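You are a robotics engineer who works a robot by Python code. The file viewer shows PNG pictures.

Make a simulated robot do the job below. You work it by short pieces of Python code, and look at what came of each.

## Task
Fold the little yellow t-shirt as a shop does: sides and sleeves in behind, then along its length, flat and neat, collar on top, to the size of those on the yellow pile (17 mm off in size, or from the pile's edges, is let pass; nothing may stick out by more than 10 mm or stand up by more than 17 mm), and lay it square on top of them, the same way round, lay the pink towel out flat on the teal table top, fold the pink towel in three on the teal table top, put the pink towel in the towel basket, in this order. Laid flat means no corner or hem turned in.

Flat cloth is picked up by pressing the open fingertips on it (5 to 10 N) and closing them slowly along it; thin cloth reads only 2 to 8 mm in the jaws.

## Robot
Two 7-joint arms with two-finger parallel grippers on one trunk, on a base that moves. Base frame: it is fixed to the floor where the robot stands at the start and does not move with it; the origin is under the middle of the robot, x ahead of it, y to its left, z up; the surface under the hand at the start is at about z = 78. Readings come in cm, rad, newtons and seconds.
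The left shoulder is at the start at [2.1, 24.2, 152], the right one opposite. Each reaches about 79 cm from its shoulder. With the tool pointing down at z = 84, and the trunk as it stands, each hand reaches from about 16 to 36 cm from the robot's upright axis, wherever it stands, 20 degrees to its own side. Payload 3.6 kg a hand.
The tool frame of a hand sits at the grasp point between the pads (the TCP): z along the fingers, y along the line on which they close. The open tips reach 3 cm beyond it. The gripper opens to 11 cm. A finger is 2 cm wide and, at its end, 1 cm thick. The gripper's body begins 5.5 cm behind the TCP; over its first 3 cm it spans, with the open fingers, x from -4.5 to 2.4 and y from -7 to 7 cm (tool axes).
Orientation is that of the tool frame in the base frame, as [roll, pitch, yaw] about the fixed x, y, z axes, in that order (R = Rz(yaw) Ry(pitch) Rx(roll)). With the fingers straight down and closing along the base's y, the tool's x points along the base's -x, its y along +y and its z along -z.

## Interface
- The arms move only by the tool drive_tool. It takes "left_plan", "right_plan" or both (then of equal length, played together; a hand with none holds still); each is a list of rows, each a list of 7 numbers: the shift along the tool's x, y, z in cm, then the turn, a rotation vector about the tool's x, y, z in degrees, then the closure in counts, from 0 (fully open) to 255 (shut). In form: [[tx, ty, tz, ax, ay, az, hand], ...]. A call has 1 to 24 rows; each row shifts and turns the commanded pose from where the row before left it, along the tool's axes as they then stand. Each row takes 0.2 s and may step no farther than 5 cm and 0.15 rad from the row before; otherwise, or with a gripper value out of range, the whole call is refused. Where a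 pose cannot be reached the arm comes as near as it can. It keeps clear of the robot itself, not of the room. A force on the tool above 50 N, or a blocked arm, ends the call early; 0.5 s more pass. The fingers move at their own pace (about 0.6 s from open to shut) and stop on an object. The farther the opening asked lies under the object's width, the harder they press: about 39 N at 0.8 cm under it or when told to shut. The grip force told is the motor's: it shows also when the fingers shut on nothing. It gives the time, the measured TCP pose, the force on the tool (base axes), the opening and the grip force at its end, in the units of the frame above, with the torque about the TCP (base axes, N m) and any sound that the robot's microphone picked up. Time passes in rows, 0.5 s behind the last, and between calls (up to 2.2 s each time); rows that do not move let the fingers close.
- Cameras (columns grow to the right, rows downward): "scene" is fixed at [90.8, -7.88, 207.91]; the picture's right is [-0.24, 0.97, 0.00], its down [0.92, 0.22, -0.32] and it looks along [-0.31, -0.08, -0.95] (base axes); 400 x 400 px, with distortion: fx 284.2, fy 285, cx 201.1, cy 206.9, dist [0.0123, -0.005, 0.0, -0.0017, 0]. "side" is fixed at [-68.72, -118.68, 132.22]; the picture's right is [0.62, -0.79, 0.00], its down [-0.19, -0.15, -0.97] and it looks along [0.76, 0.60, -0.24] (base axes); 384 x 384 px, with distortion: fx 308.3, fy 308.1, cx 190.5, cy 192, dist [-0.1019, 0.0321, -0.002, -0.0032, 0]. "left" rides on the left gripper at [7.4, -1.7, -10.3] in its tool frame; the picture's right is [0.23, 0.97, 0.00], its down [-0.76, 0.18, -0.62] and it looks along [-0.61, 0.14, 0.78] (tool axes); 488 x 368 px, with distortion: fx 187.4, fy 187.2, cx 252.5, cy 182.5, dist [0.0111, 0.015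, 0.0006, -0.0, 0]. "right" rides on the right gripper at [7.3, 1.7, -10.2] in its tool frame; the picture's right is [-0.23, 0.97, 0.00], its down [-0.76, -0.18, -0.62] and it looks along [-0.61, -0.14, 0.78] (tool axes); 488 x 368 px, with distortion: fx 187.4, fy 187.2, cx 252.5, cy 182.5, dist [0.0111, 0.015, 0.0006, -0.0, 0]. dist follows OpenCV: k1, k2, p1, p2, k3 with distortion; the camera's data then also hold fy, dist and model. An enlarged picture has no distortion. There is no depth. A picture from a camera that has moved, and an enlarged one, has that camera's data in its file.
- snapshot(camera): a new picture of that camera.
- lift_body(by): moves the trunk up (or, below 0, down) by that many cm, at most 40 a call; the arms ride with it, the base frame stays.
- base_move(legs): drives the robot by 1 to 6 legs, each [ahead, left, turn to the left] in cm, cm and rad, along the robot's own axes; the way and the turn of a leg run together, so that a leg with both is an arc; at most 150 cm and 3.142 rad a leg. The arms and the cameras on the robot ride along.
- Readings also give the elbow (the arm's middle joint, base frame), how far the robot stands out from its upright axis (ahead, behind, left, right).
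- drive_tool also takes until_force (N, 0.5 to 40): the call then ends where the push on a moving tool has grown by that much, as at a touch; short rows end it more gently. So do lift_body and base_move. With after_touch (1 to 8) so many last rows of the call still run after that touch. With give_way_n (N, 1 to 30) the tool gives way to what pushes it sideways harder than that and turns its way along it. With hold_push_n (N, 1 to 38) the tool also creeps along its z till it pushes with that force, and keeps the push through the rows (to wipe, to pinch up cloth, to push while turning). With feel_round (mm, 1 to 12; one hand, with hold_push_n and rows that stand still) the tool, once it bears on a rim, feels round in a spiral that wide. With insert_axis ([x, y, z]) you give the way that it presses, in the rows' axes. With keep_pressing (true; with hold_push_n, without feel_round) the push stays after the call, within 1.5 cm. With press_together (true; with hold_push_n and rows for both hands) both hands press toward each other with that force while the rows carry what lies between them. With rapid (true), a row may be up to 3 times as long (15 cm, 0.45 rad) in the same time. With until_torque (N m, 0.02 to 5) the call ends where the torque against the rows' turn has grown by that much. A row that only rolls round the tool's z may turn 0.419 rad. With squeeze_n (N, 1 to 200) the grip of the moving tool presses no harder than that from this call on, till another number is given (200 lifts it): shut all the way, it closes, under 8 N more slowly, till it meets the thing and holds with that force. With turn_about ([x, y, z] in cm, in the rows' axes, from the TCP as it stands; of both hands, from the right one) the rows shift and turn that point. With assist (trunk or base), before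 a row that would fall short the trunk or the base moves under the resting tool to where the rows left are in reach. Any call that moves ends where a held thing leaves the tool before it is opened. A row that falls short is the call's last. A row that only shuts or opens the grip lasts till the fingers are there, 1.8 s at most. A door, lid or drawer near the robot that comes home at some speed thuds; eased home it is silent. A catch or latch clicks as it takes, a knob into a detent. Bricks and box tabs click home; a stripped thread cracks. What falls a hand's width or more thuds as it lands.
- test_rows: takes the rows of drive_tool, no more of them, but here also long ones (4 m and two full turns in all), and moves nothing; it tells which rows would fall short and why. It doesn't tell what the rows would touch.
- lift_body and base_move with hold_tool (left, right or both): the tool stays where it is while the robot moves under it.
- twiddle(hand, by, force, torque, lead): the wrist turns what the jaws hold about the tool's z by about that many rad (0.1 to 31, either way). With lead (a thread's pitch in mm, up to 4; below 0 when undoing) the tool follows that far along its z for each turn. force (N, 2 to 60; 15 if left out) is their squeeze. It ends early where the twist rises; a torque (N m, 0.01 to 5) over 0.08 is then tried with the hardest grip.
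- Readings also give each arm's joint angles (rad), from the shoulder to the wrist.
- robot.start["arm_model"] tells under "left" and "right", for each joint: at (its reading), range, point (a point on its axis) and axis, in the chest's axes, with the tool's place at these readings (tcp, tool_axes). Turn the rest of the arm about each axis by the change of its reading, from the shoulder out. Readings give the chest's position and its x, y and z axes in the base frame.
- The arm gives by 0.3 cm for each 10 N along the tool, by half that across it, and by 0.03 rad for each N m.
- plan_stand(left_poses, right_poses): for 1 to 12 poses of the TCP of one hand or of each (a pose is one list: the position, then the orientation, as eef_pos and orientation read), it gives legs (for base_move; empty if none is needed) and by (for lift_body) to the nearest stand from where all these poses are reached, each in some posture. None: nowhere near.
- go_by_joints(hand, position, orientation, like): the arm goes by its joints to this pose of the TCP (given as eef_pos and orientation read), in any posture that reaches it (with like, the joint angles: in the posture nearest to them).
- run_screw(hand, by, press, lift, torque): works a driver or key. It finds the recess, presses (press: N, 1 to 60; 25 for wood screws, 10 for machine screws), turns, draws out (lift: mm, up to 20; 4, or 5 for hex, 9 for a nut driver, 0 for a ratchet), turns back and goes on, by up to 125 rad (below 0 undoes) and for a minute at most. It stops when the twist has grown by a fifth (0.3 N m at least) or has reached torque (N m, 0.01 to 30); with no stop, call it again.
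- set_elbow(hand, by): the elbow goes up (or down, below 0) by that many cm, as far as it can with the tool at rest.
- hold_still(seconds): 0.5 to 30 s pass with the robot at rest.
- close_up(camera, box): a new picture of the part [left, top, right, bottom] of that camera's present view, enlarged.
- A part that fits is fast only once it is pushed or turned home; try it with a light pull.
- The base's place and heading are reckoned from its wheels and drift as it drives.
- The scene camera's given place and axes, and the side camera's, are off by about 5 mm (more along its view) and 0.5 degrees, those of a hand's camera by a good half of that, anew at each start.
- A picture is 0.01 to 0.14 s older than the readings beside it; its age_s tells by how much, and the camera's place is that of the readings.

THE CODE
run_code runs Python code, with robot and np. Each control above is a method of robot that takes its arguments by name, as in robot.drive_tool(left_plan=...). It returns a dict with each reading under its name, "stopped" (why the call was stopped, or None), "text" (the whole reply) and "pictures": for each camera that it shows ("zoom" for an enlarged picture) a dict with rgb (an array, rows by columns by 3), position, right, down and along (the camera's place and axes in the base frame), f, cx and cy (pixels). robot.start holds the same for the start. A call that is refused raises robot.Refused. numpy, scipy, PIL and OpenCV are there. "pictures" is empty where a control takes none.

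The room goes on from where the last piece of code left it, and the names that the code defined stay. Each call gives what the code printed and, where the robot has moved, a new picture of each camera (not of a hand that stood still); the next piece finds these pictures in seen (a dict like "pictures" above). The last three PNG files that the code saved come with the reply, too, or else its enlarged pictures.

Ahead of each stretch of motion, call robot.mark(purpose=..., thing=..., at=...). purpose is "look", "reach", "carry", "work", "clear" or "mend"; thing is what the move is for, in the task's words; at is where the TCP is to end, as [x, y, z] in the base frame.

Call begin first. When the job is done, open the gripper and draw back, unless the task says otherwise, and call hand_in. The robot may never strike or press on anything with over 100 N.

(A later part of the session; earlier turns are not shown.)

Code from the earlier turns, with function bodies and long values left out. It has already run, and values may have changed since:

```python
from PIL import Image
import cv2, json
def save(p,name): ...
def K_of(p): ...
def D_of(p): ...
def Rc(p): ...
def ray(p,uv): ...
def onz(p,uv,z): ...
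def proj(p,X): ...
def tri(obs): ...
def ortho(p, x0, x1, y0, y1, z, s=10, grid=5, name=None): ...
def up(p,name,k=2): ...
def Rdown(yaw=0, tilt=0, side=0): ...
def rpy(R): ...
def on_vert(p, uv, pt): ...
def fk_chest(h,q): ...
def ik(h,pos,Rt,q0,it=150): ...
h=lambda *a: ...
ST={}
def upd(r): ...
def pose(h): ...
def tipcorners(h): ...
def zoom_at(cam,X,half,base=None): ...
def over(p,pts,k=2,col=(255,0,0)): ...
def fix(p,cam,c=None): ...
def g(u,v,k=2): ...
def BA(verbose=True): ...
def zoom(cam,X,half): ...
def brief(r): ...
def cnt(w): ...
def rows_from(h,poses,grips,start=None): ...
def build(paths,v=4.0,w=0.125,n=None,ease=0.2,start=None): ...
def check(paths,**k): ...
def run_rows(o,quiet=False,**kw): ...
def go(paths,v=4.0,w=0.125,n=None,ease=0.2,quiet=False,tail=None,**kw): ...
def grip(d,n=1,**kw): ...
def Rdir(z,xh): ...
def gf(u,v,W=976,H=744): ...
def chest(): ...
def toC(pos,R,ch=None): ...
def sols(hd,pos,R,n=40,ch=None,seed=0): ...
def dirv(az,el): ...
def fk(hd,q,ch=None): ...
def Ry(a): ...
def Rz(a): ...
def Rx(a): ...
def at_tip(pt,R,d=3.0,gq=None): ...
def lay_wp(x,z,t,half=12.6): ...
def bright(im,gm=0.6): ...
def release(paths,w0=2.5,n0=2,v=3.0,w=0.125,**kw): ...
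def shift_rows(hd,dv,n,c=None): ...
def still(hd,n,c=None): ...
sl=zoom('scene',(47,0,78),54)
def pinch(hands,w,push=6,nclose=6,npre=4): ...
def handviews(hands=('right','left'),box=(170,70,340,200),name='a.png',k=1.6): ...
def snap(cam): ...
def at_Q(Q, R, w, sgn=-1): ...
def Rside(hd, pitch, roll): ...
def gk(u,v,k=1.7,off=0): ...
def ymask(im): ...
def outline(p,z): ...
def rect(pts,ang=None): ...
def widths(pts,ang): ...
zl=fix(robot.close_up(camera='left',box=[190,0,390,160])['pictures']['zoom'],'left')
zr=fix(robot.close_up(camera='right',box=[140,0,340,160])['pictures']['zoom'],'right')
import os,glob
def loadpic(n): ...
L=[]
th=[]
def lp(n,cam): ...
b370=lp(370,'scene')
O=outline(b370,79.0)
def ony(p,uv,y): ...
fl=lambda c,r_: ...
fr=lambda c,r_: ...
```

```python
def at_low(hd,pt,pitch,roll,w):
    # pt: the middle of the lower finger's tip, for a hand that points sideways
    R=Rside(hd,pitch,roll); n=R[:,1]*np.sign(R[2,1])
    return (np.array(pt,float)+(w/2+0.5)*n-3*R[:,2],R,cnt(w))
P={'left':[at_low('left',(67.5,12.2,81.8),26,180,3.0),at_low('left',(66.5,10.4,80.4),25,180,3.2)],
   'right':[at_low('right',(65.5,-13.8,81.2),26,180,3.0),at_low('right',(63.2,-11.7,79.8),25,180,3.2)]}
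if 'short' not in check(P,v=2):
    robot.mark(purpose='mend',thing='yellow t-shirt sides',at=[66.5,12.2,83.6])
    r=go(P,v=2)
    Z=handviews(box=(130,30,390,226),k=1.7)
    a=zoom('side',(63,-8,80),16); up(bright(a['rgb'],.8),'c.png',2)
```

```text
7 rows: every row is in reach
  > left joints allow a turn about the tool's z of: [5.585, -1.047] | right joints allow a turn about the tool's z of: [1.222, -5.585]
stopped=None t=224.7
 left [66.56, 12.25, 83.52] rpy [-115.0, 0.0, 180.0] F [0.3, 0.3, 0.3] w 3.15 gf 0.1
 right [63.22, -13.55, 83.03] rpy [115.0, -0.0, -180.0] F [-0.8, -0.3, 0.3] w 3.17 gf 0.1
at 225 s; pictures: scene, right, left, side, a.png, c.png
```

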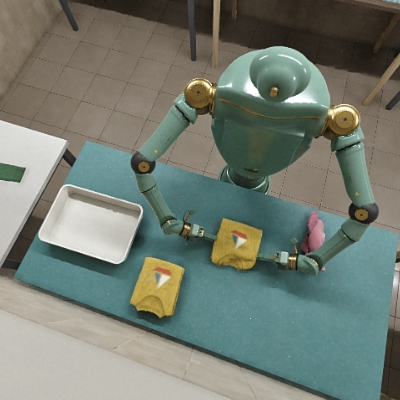

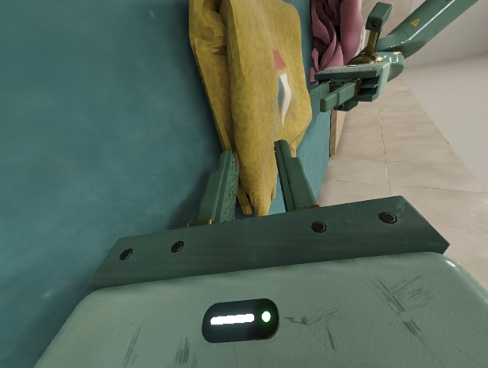

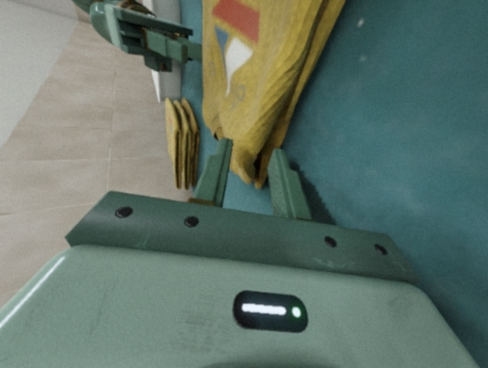

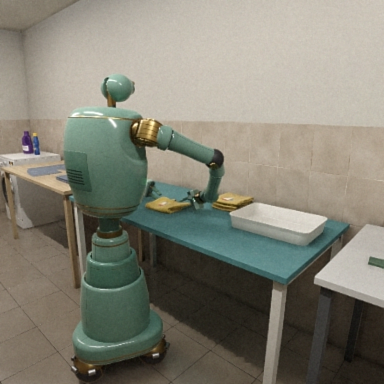

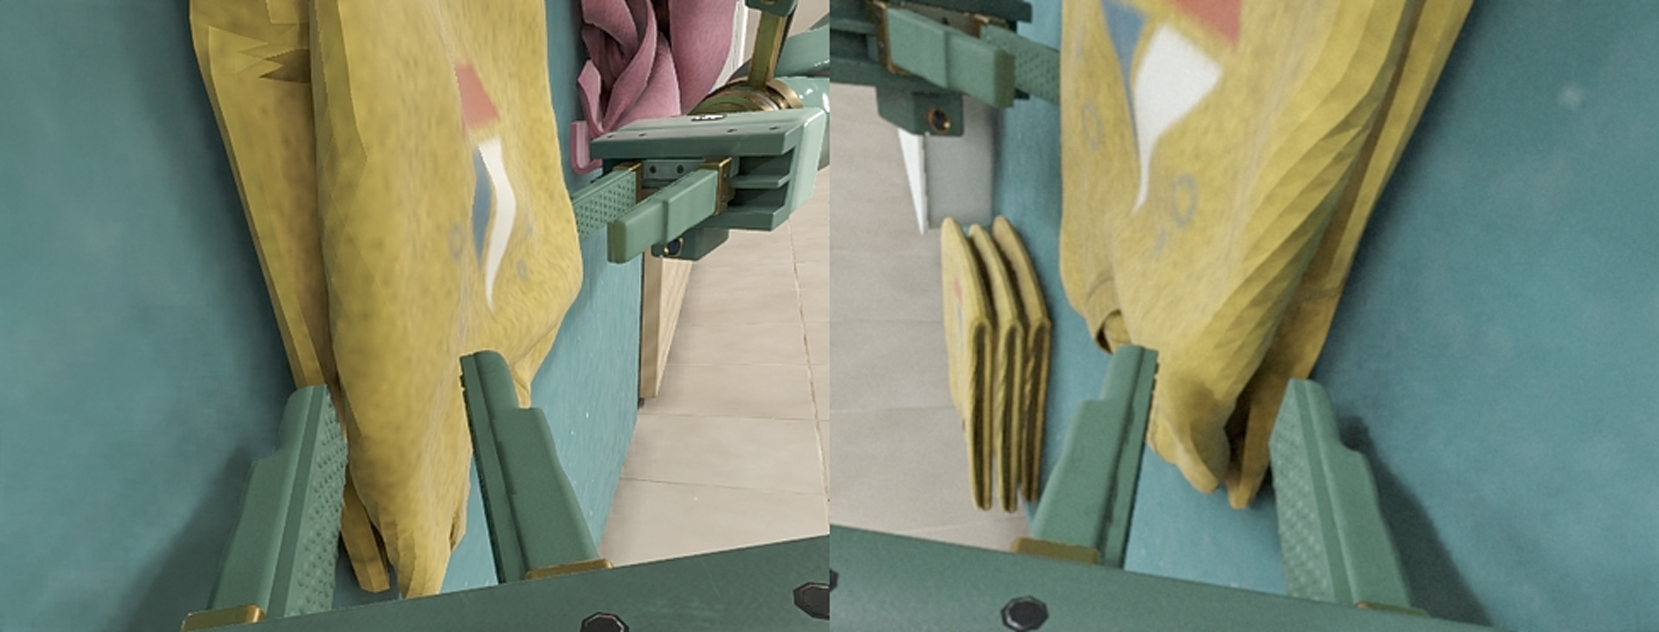

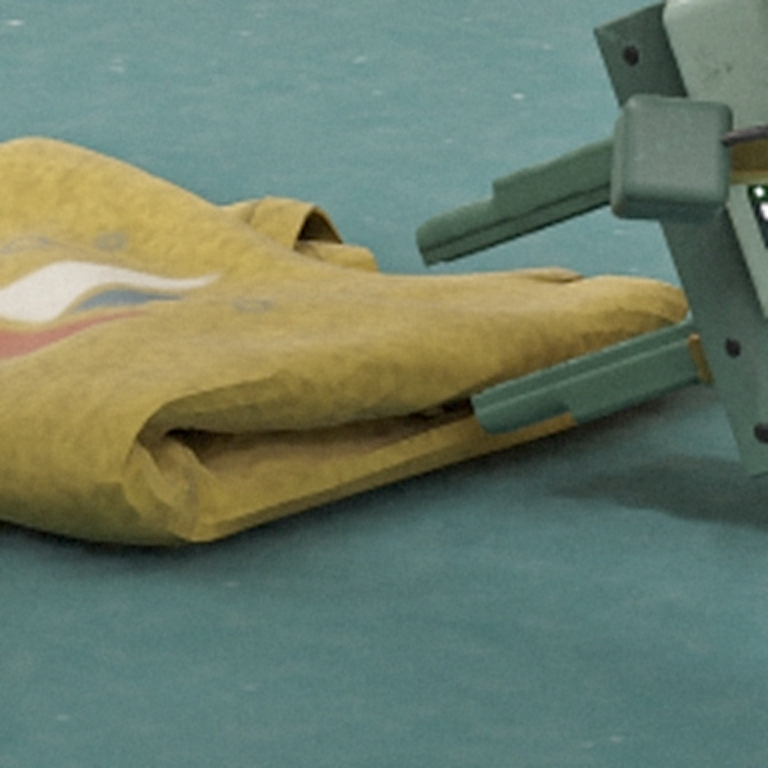

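```python
for uv,y in zip([(230,432),(300,428),(360,420),(420,412),(470,400)],[-9.3,-9.6,-9.8,-10.1,-10.4]): print('top under',ony(a,g(*uv),y).round(2))
for uv,y in zip([(205,510),(300,475),(400,440),(470,415)],[-9.2,-9.4,-9.7,-9.9]): print('bottom top',ony(a,g(*uv),y).round(2))
print('foot',onz(a,np.array([g(200,543),g(400,478),g(570,425)]),78.1).round(2))
print('tip near top corner',tri([(a,g(472,398)),(Z['right'],gk(327,385))]))
# circle fit of the top half's edge from the tangent rays of several cameras, per station
def tang(p,uvs):
    C=np.array(p['position']); return C,ray(p,np.array(uvs,float))
sR=[gk(311,0),gk(313,150),gk(322,260),gk(331,370),gk(345,450),gk(365,510),gk(385,560)]
for y in (-10.2,):
    print([ony(Z['right'],u,y).round(2).tolist() for u in sR])
sL=[gk(x_,y_,off=829.6) for x_,y_ in [(1400,40),(1365,130),(1320,240),(1280,320),(1245,400),(1225,440)]]
print([ony(Z['left'],u,8.8).round(2).tolist() for u in sL])
print(Z['right']['position'],Z['left']['position'])
fL=[gk(x_,y_,off=829.6) for x_,y_ in [(1470,0),(1385,190),(1320,350),(1245,505)]]
print(onz(Z['left'],np.array(fL),78.2).round(2))
```

```text
top under [55.93 -9.3  80.55]
top under [58.09 -9.6  80.17]
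top under [60.05 -9.8  79.93]
top under [ 61.93 -10.1   79.72]
top under [ 63.46 -10.4   79.71]
bottom top [55.11 -9.2  78.82]
bottom top [58.3  -9.4  78.92]
bottom top [61.65 -9.7  79.01]
bottom top [64.07 -9.9  79.08]
foot [[ 54.83  -9.27  78.1 ]
 [ 61.53  -9.78  78.1 ]
 [ 67.39 -10.36  78.1 ]]
tip near top corner (array([ 63.19417928, -10.61178801,  79.91026501]), [np.float64(0.07330713688670046), np.float64(0.07330713688670286)])
[[55.48, -10.2, 82.13], [57.77, -10.2, 81.31], [60.01, -10.2, 80.73], [62.92, -10.2, 79.96], [65.64, -10.2, 79.52], [68.05, -10.2, 79.5], [70.36, -10.2, 79.61]]
[[58.35, 8.8, 79.87], [59.95, 8.8, 80.0], [62.27, 8.8, 80.26], [64.28, 8.8, 80.7], [66.61, 8.8, 81.06], [67.91, 8.8, 81.34]]
[ 55.95584    -22.11506709  89.17093789] [58.75745103 20.77384853 89.36976049]
[[57.39  8.47 78.2 ]
 [61.17  8.   78.2 ]
 [65.69  7.7  78.2 ]
 [72.73  6.61 78.2 ]]
at 225 s; pictures: none, as the robot has not moved
```

```python
def tips(hd):
    p,R=pose(hd); w=ST[hd+'_width']; out=[]
    for s in(1,-1):
        for dy in (w/2,w/2+1):
            for dx in(-1,1): out.append(p+R@np.array([dx,s*dy,3]))
    return np.array(out)
a=zoom('side',(63,-10,80),8)
im1=over(dict(a,rgb=bright(a['rgb'],.8)),tips('right'))
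zr3=fix(robot.close_up(camera='right',box=[190,110,300,193])['pictures']['zoom'],'right')
im2=over(dict(zr3,rgb=bright(zr3['rgb'],.7)),tips('right'))
zl3=fix(robot.close_up(camera='left',box=[205,110,315,193])['pictures']['zoom'],'left')
im3=over(dict(zl3,rgb=bright(zl3['rgb'],.7)),tips('left'))
Image.fromarray(im1).save('a.png'); Image.fromarray(np.hstack([im2,im3])).save('b.png')
b=zoom('scene',(65,-1,81),36); Image.fromarray(over(b,np.r_[tips('right'),tips('left')])).save('c.png')
print(tips('right').round(2))
```

```text
[[ 64.21 -10.16  83.19]
 [ 62.21 -10.16  83.2 ]
 [ 64.21  -9.73  84.09]
 [ 62.21  -9.74  84.1 ]
 [ 64.2  -11.5   80.32]
 [ 62.2  -11.51  80.33]
 [ 64.2  -11.93  79.41]
 [ 62.2  -11.93  79.42]]
at 225 s; pictures: a.png, b.png, c.png
```

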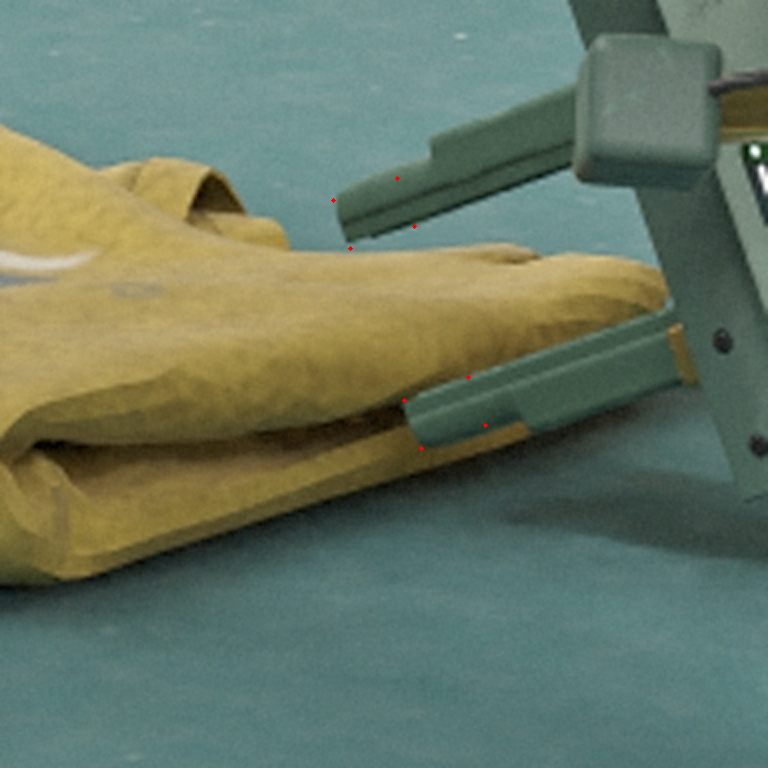

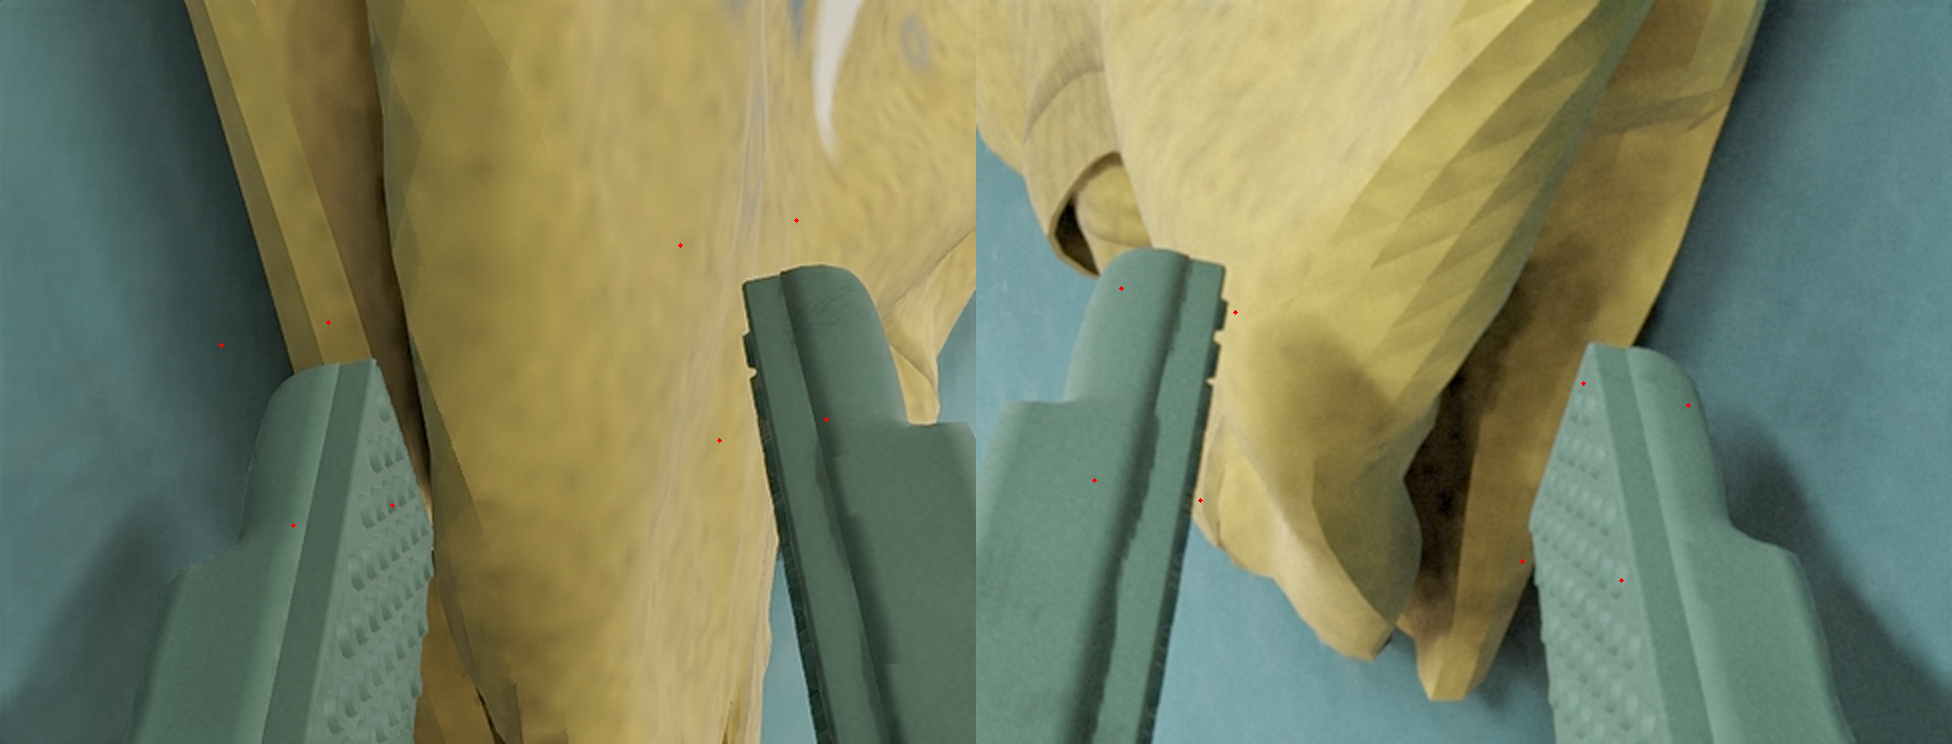

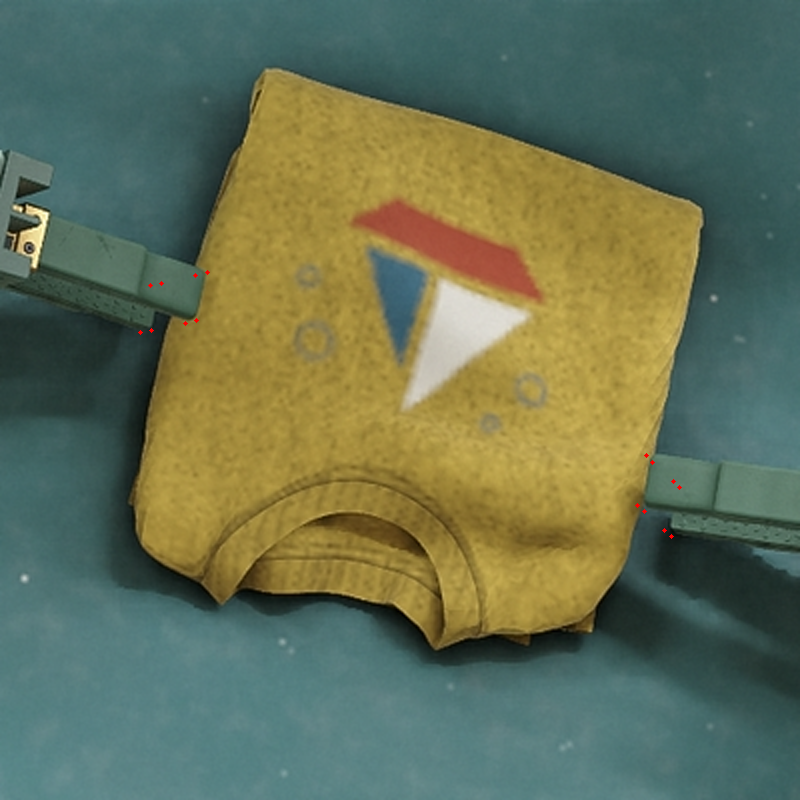

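```python
P={'left':[at_low('left',(66.5,9.6,80.25),25,180,3.4),at_low('left',(66.5,7.8,80.2),25,180,3.4),at_low('left',(66.7,5.8,80.4),25,180,3.4)],
   'right':[at_low('right',(61.3,-11.1,79.35),27,180,3.4),at_low('right',(61.3,-9.2,79.4),27,180,3.4),at_low('right',(61.6,-7.2,80.0),26,180,3.4)]}
if 'short' not in check(P,v=0.9):
    robot.mark(purpose='mend',thing='yellow t-shirt sides',at=[66.7,7.6,83.6])
    r=go(P,v=0.9)
    Z=handviews(box=(130,30,390,226),k=1.7)
    a=zoom('side',(63,-4,80),20); up(bright(a['rgb'],.8),'c.png',2)
    b=zoom('scene',(63,-1,81),36); up(b,'b.png',2)
```

```text
9 rows: every row is in reach
  > left joints allow a turn about the tool's z of: [5.585, -1.047] | right joints allow a turn about the tool's z of: [1.222, -5.76]
stopped=None t=227.0
 left [66.69, 7.58, 83.69] rpy [-115.0, 0.0, 180.0] F [0.2, 0.1, -0.1] w 3.46 gf 0.1
 right [61.57, -8.9, 83.32] rpy [116.0, 0.0, 180.0] F [-1.0, -0.1, 0.2] w 3.46 gf 0.1
at 227 s; pictures: scene, right, left, side, a.png, c.png, b.png
```

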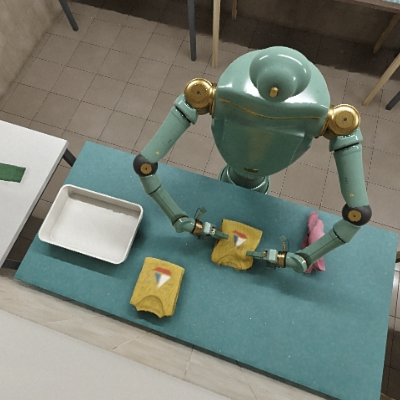

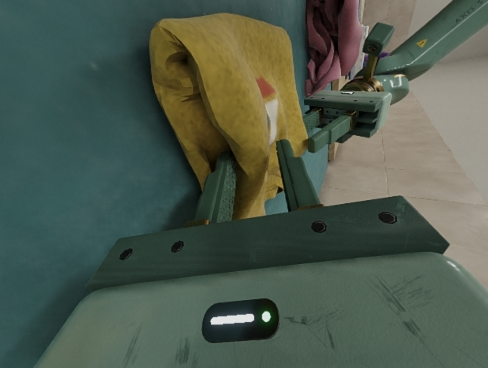

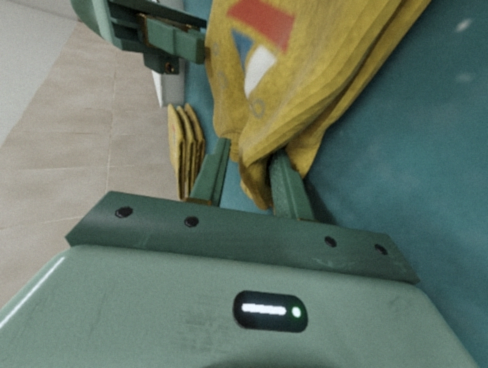

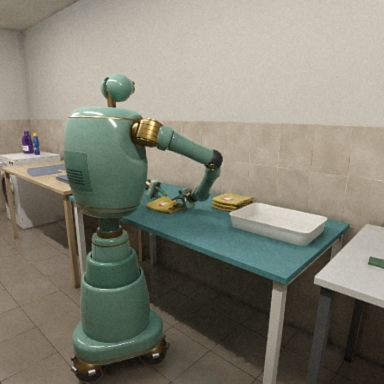

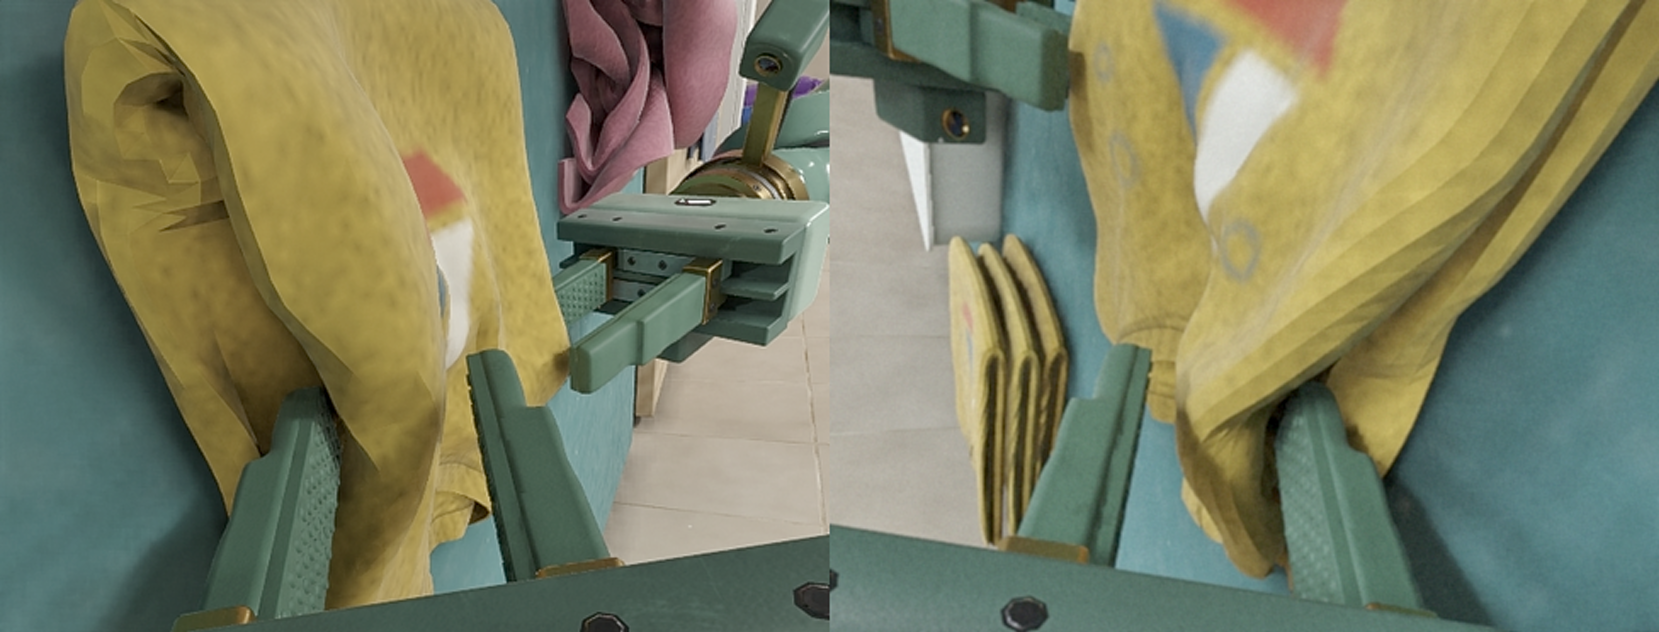

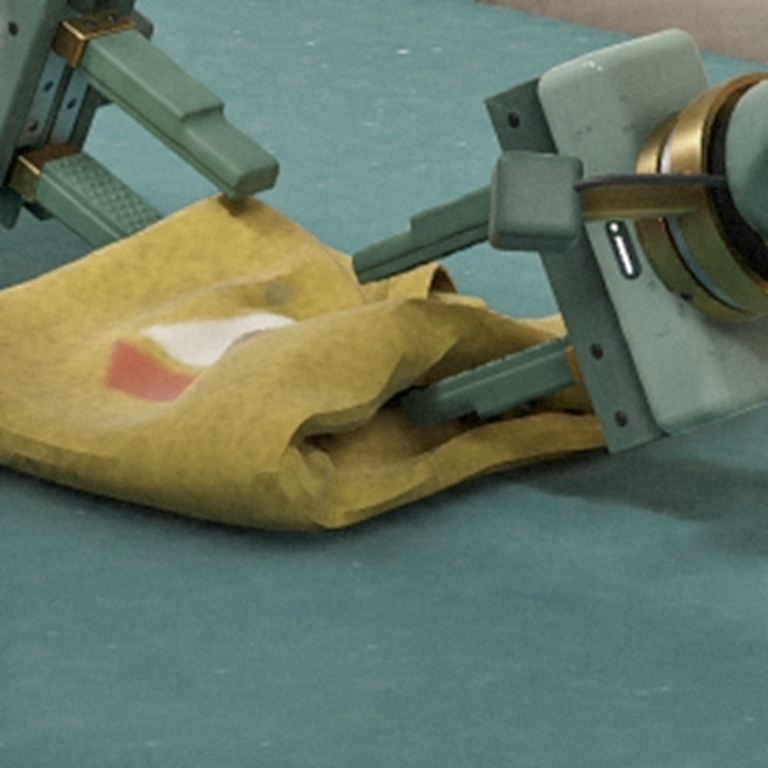

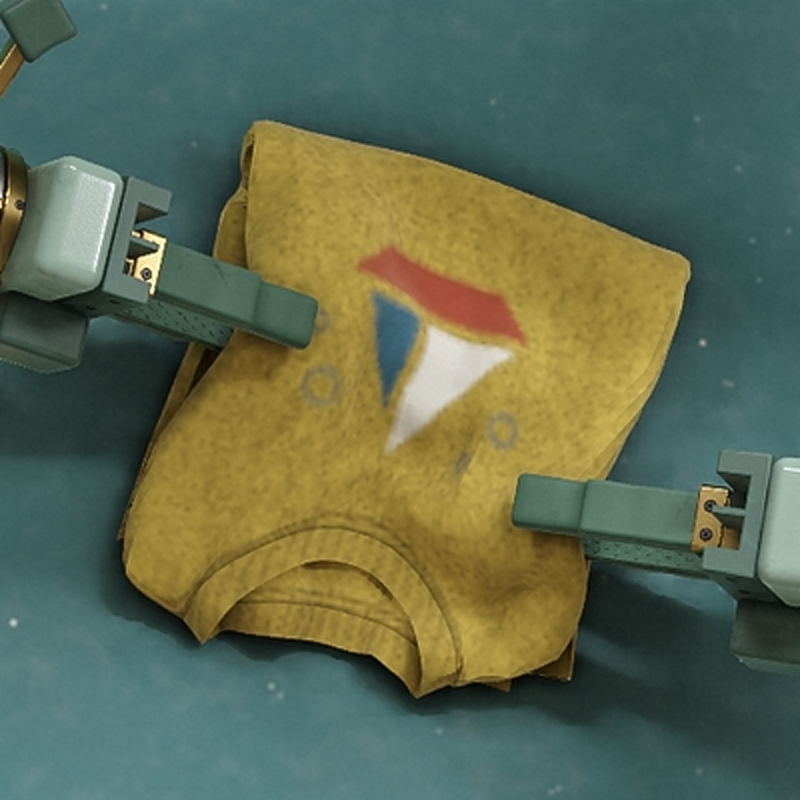

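```python
P={'right':[at_low('right',(62.2,-9.6,80.0),26,180,3.4),at_low('right',(64.5,-11.8,80.0),26,180,3.4),at_low('right',(69,-12.4,80.0),26,180,3.4),at_low('right',(71.6,-11.9,79.9),26,180,3.4)]}
o=build(P,v=1.8); n=len(o['right'])
ws=np.r_[np.linspace(3.4,0,n-1)[1:],0,0]
poses=[at_low('left',(66.7,5.8+0.25*(3.4-w)/3.4,80.4+1.3*(3.4-w)/3.4),25,180,w)[:2] for w in ws]
o['left']=rows_from('left',poses,[cnt(w) for w in ws])
t=robot.test_rows(left_plan=o['left'],right_plan=o['right'])['text']; print(n,t)
if 'short' not in t:
    robot.mark(purpose='mend',thing='yellow t-shirt shoulders',at=[71.6,-13.7,83.1])
    r=run_rows(o)
    Z=handviews(box=(130,30,390,226),k=1.7)
    a=zoom('side',(66,-5,80),18); up(bright(a['rgb'],.8),'c.png',2)
    b=zoom('scene',(63,-1,81),36); ortho(b,50,78,-15,13,80.0,s=30,grid=2,name='b.png')
```

```text
9 every row is in reach
  > left joints allow a turn about the tool's z of: [5.585, -1.047] | right joints allow a turn about the tool's z of: [1.047, -5.411]
stopped=None t=229.1
 left [66.67, 8.51, 83.44] rpy [-115.0, 0.0, 180.0] F [0.3, 0.0, 0.1] w 0.45 gf 7.5
 right [71.61, -13.66, 83.2] rpy [116.0, -0.0, -180.0] F [-0.9, 0.2, 0.3] w 3.46 gf 0.0
at 229 s; pictures: scene, right, left, side, a.png, c.png, b.png
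```

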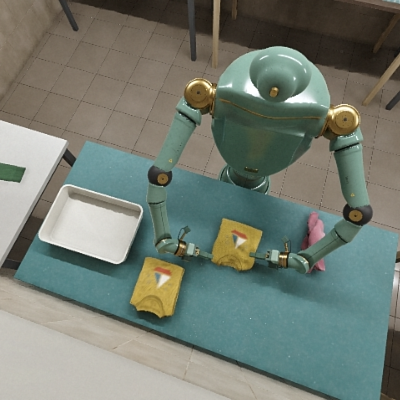

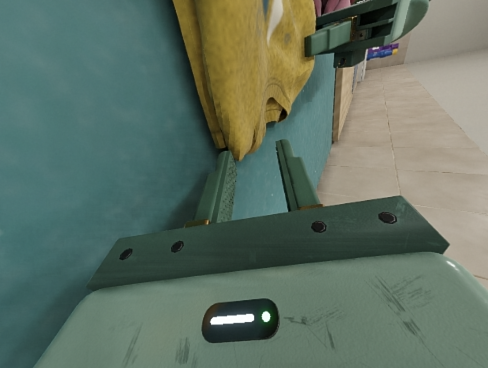

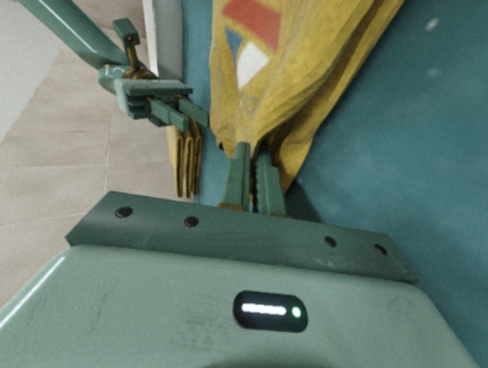

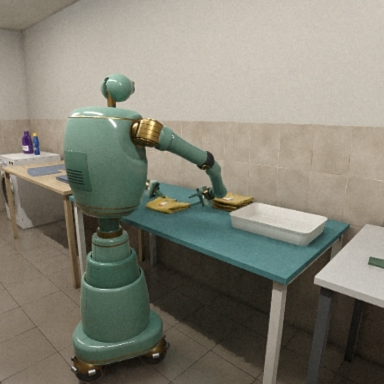

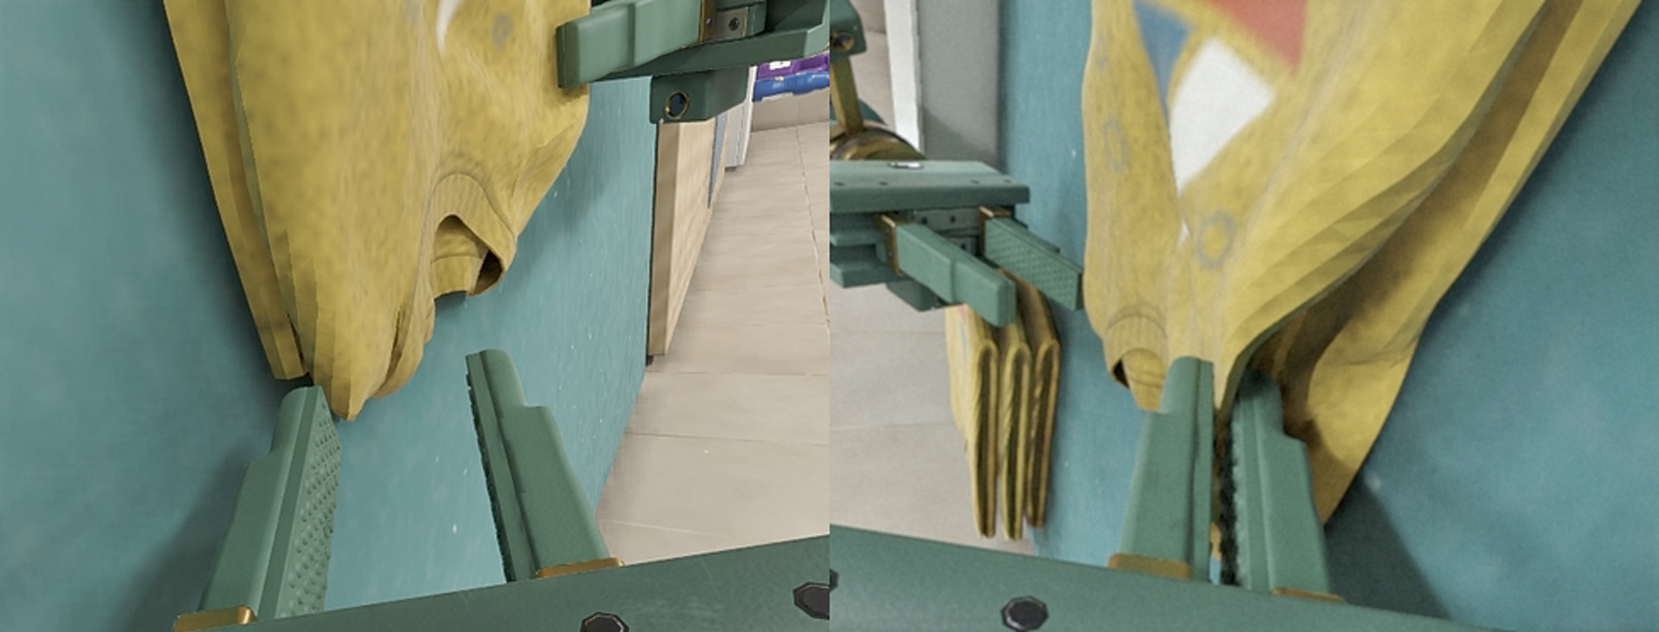

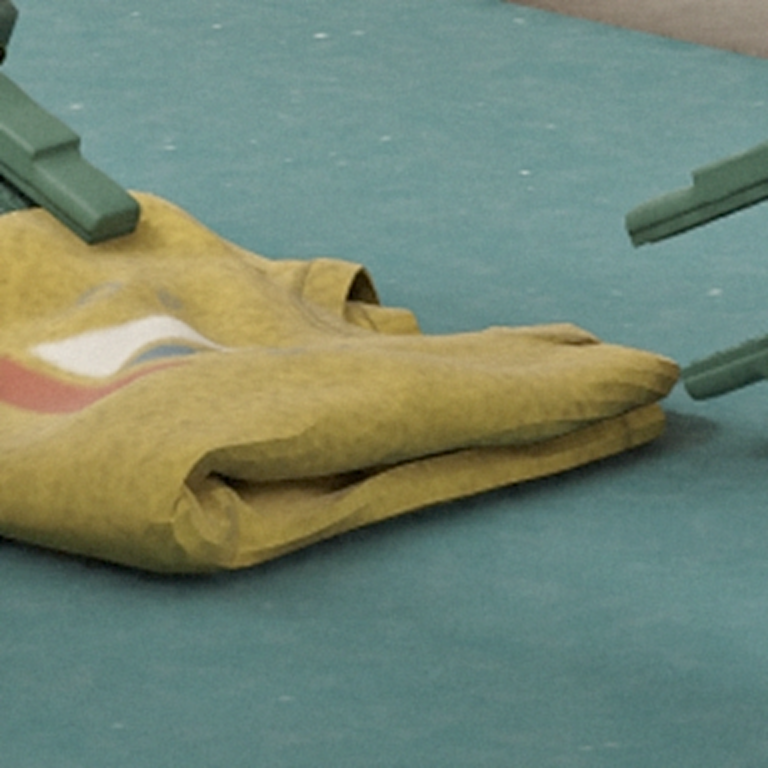

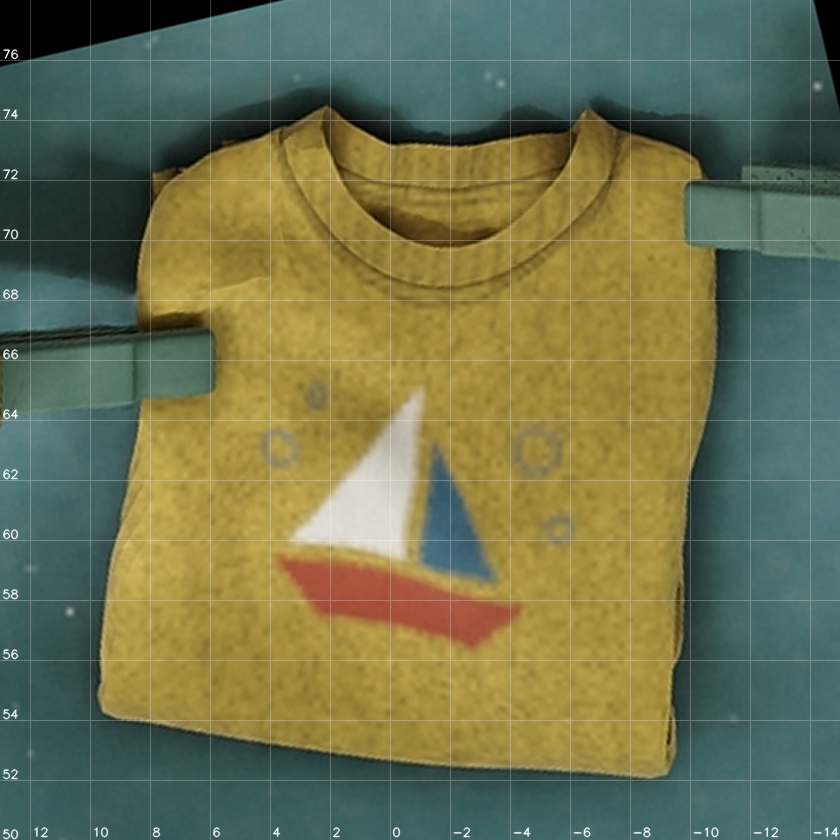

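```python
P={'right':[at_low('right',(71.9,-10.9,79.45),27,180,3.4),at_low('right',(71.9,-9.2,79.55),27,180,3.4),at_low('right',(71.5,-7.8,80.2),26,180,3.2)]}
o=build(P,v=0.9)
ws=np.r_[np.linspace(3.2,0,7)[1:],0]
poses=[at_low('right',(71.5-0.2*(3.2-w)/3.2,-7.8,80.2+1.0*(3.2-w)/3.2),26,180,w)[:2] for w in ws]
o['right']+=rows_from('right',poses,[cnt(w) for w in ws],start=P['right'][-1][:2])
t=robot.test_rows(right_plan=o['right'])['text']; print(len(o['right']),t)
if 'short' not in t:
    robot.mark(purpose='mend',thing='yellow t-shirt right shoulder',at=[71.3,-10.3,83])
    r=run_rows(o)
    Z=handviews(box=(130,30,390,226),k=1.7)
    a=zoom('side',(66,-5,80),18); up(bright(a['rgb'],.8),'c.png',2)
    b=zoom('scene',(63,-1,81),36); ortho(b,50,78,-15,13,81.0,s=30,grid=2,name='b.png')
```

```text
14 every row is in reach
  > right joints allow a turn about the tool's z of: [0.873, -5.411]
stopped=None t=231.9
 left [66.67, 8.52, 83.44] rpy [-115.0, 0.0, 180.0] F [0.4, 0.2, 0.2] w 0.45 gf 7.7
 right [71.35, -10.19, 82.94] rpy [116.0, -0.0, 180.0] F [-1.0, -0.2, 0.3] w 0.0 gf 28.7
at 232 s; pictures: scene, right, side, a.png, c.png, b.png
```

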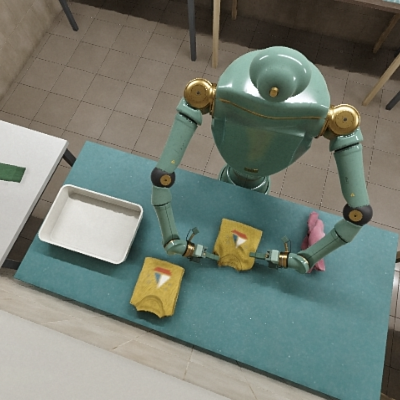

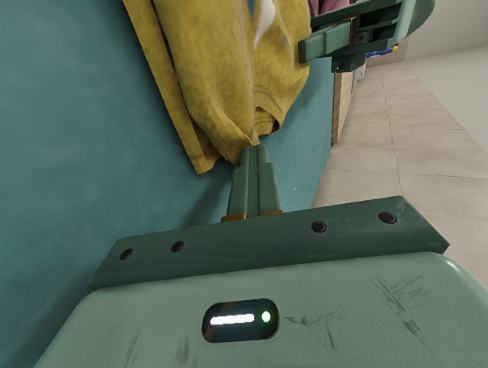

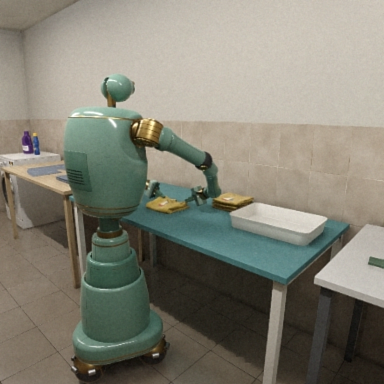

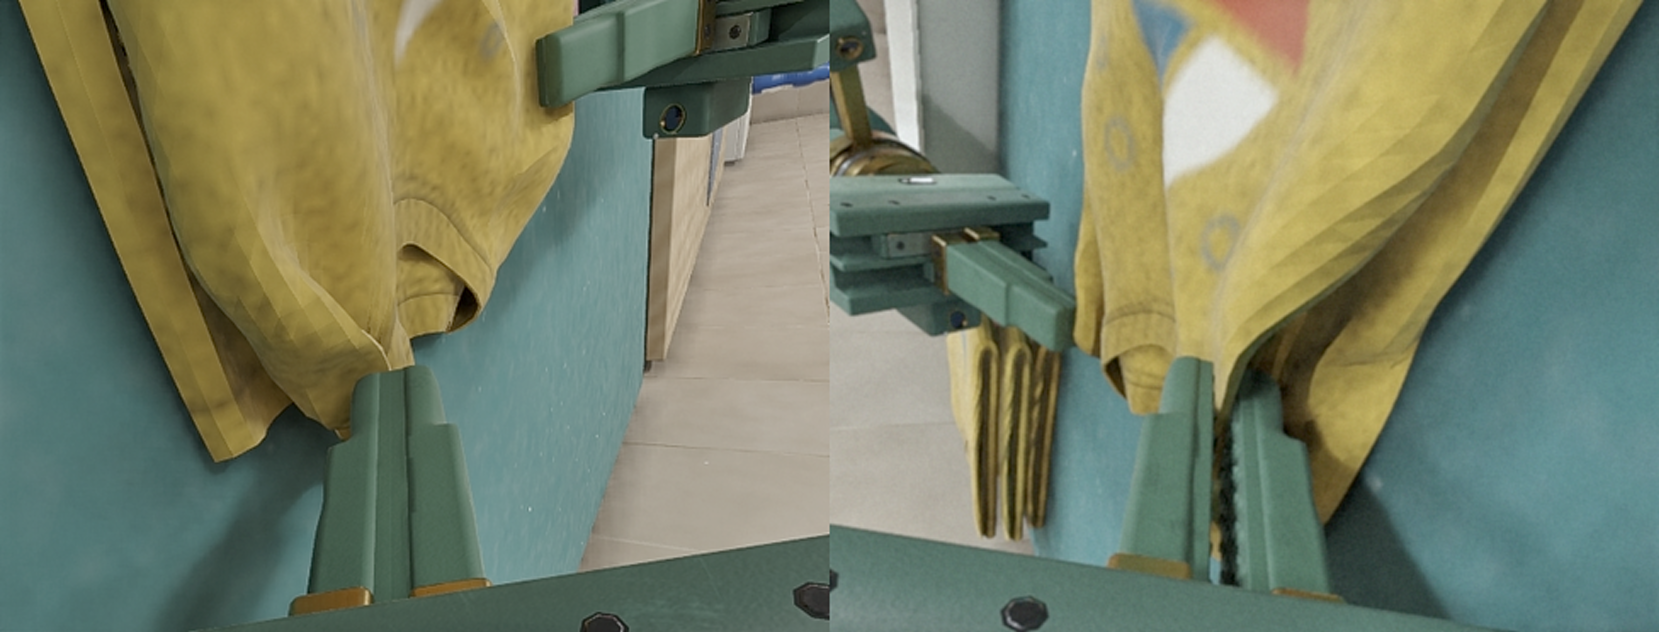

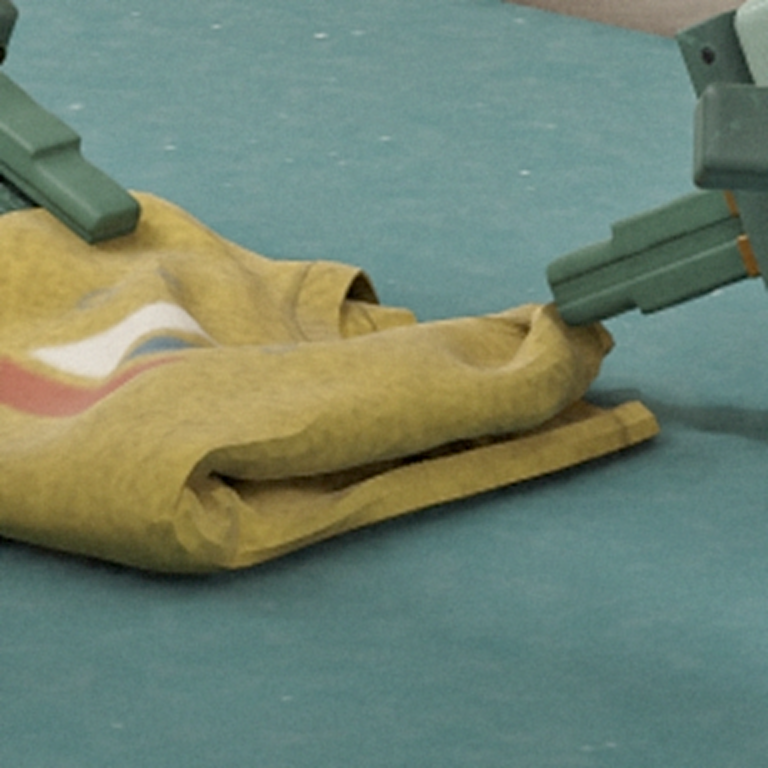

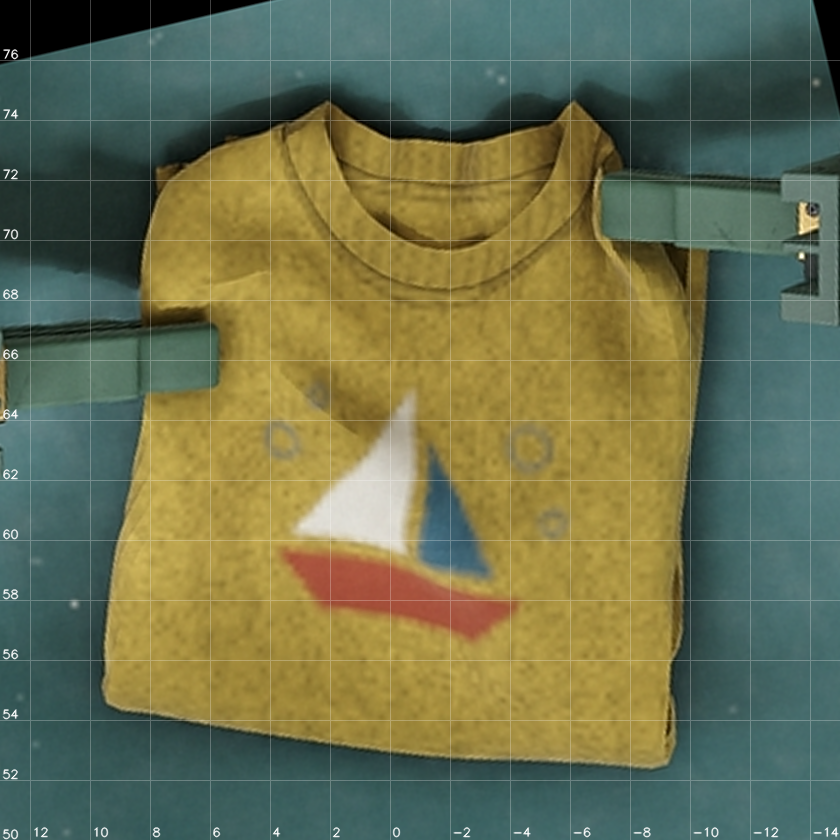

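```python
def at_pad(hd,Q,pitch,roll,w):
    # Q: the tip of the pad of the lower (outer) finger
    R=Rside(hd,pitch,roll); n=R[:,1]*np.sign(R[2,1])
    return (np.array(Q,float)+(w/2)*n-3*R[:,2],R,cnt(w))
P={'right':[at_pad('right',(71.2,-9.8,81.2),42,180,3.0),at_pad('right',(70.8,-11.1,80.4),58,180,4.6),at_pad('right',(70.6,-11.0,79.7),68,180,4.6)]}
if 'short' not in check(P,v=1.5,w=0.12):
    robot.mark(purpose='mend',thing='yellow t-shirt right shoulder',at=[70.6,-10,83.3])
    r=go(P,v=1.5,w=0.12)
    Z=handviews(box=(130,30,390,226),k=1.7)
    a=zoom('side',(69,-7,80),12); up(bright(a['rgb'],.8),'c.png',2)
```

```text
8 rows: right hand would fall short: row 7 (row 7: joint 3, 7 at its end (1 is at the shoulder); short by 0.4 cm and 0.07 rad; another posture of the arm reaches the last pose; with assist the robot looks for a place from which the rows are in reach)
at 232 s; pictures: scene, side
```

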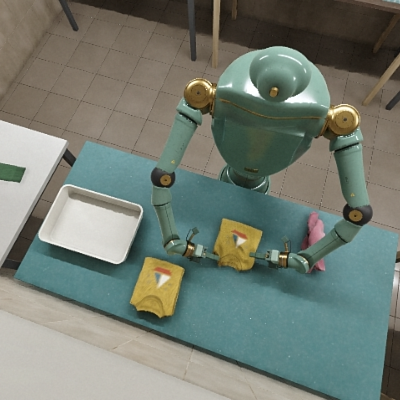

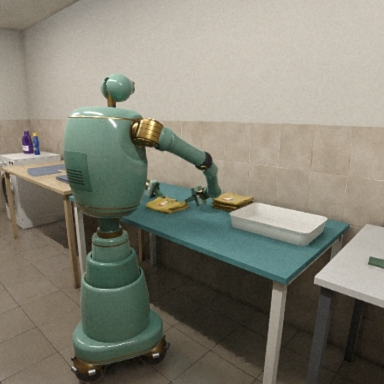

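```python
for rl in (172,165,158):
    P={'right':[at_pad('right',(71.2,-9.8,81.2),42,(180+rl)/2,3.0),at_pad('right',(70.9,-11.1,80.4),56,rl,4.4),at_pad('right',(70.8,-11.0,79.6),66,rl,4.4)]}
    if 'short' not in check(P,v=1.5,w=0.12): break
else: P=None
print(rl)
if P:
    robot.mark(purpose='mend',thing='yellow t-shirt right shoulder',at=[70.6,-10,83.3])
    r=go(P,v=1.5,w=0.12)
    Z=handviews(box=(130,30,390,226),k=1.7)
    a=zoom('side',(69,-7,80),12); up(bright(a['rgb'],.8),'c.png',2); print(tips('right').round(1))
```

```text
8 rows: every row is in reach
172
  > right joints allow a turn about the tool's z of: [0.0, -6.283]
stopped=None t=234.1
 left [66.67, 8.51, 83.45] rpy [-115.0, 0.0, 180.0] F [0.3, -0.3, 0.2] w 0.45 gf 7.1
 right [70.6, -10.35, 83.14] rpy [156.0, 3.0, -172.0] F [-0.6, 0.2, 0.3] w 4.4 gf 0.0
[[ 71.3  -7.   81.4]
 [ 69.3  -7.3  81.3]
 [ 71.1  -6.1  81.8]
 [ 69.1  -6.4  81.7]
 [ 71.9 -11.   79.6]
 [ 69.9 -11.2  79.5]
 [ 72.  -11.9  79.2]
 [ 70.1 -12.1  79. ]]
at 234 s; pictures: scene, right, side, a.png, c.png
```

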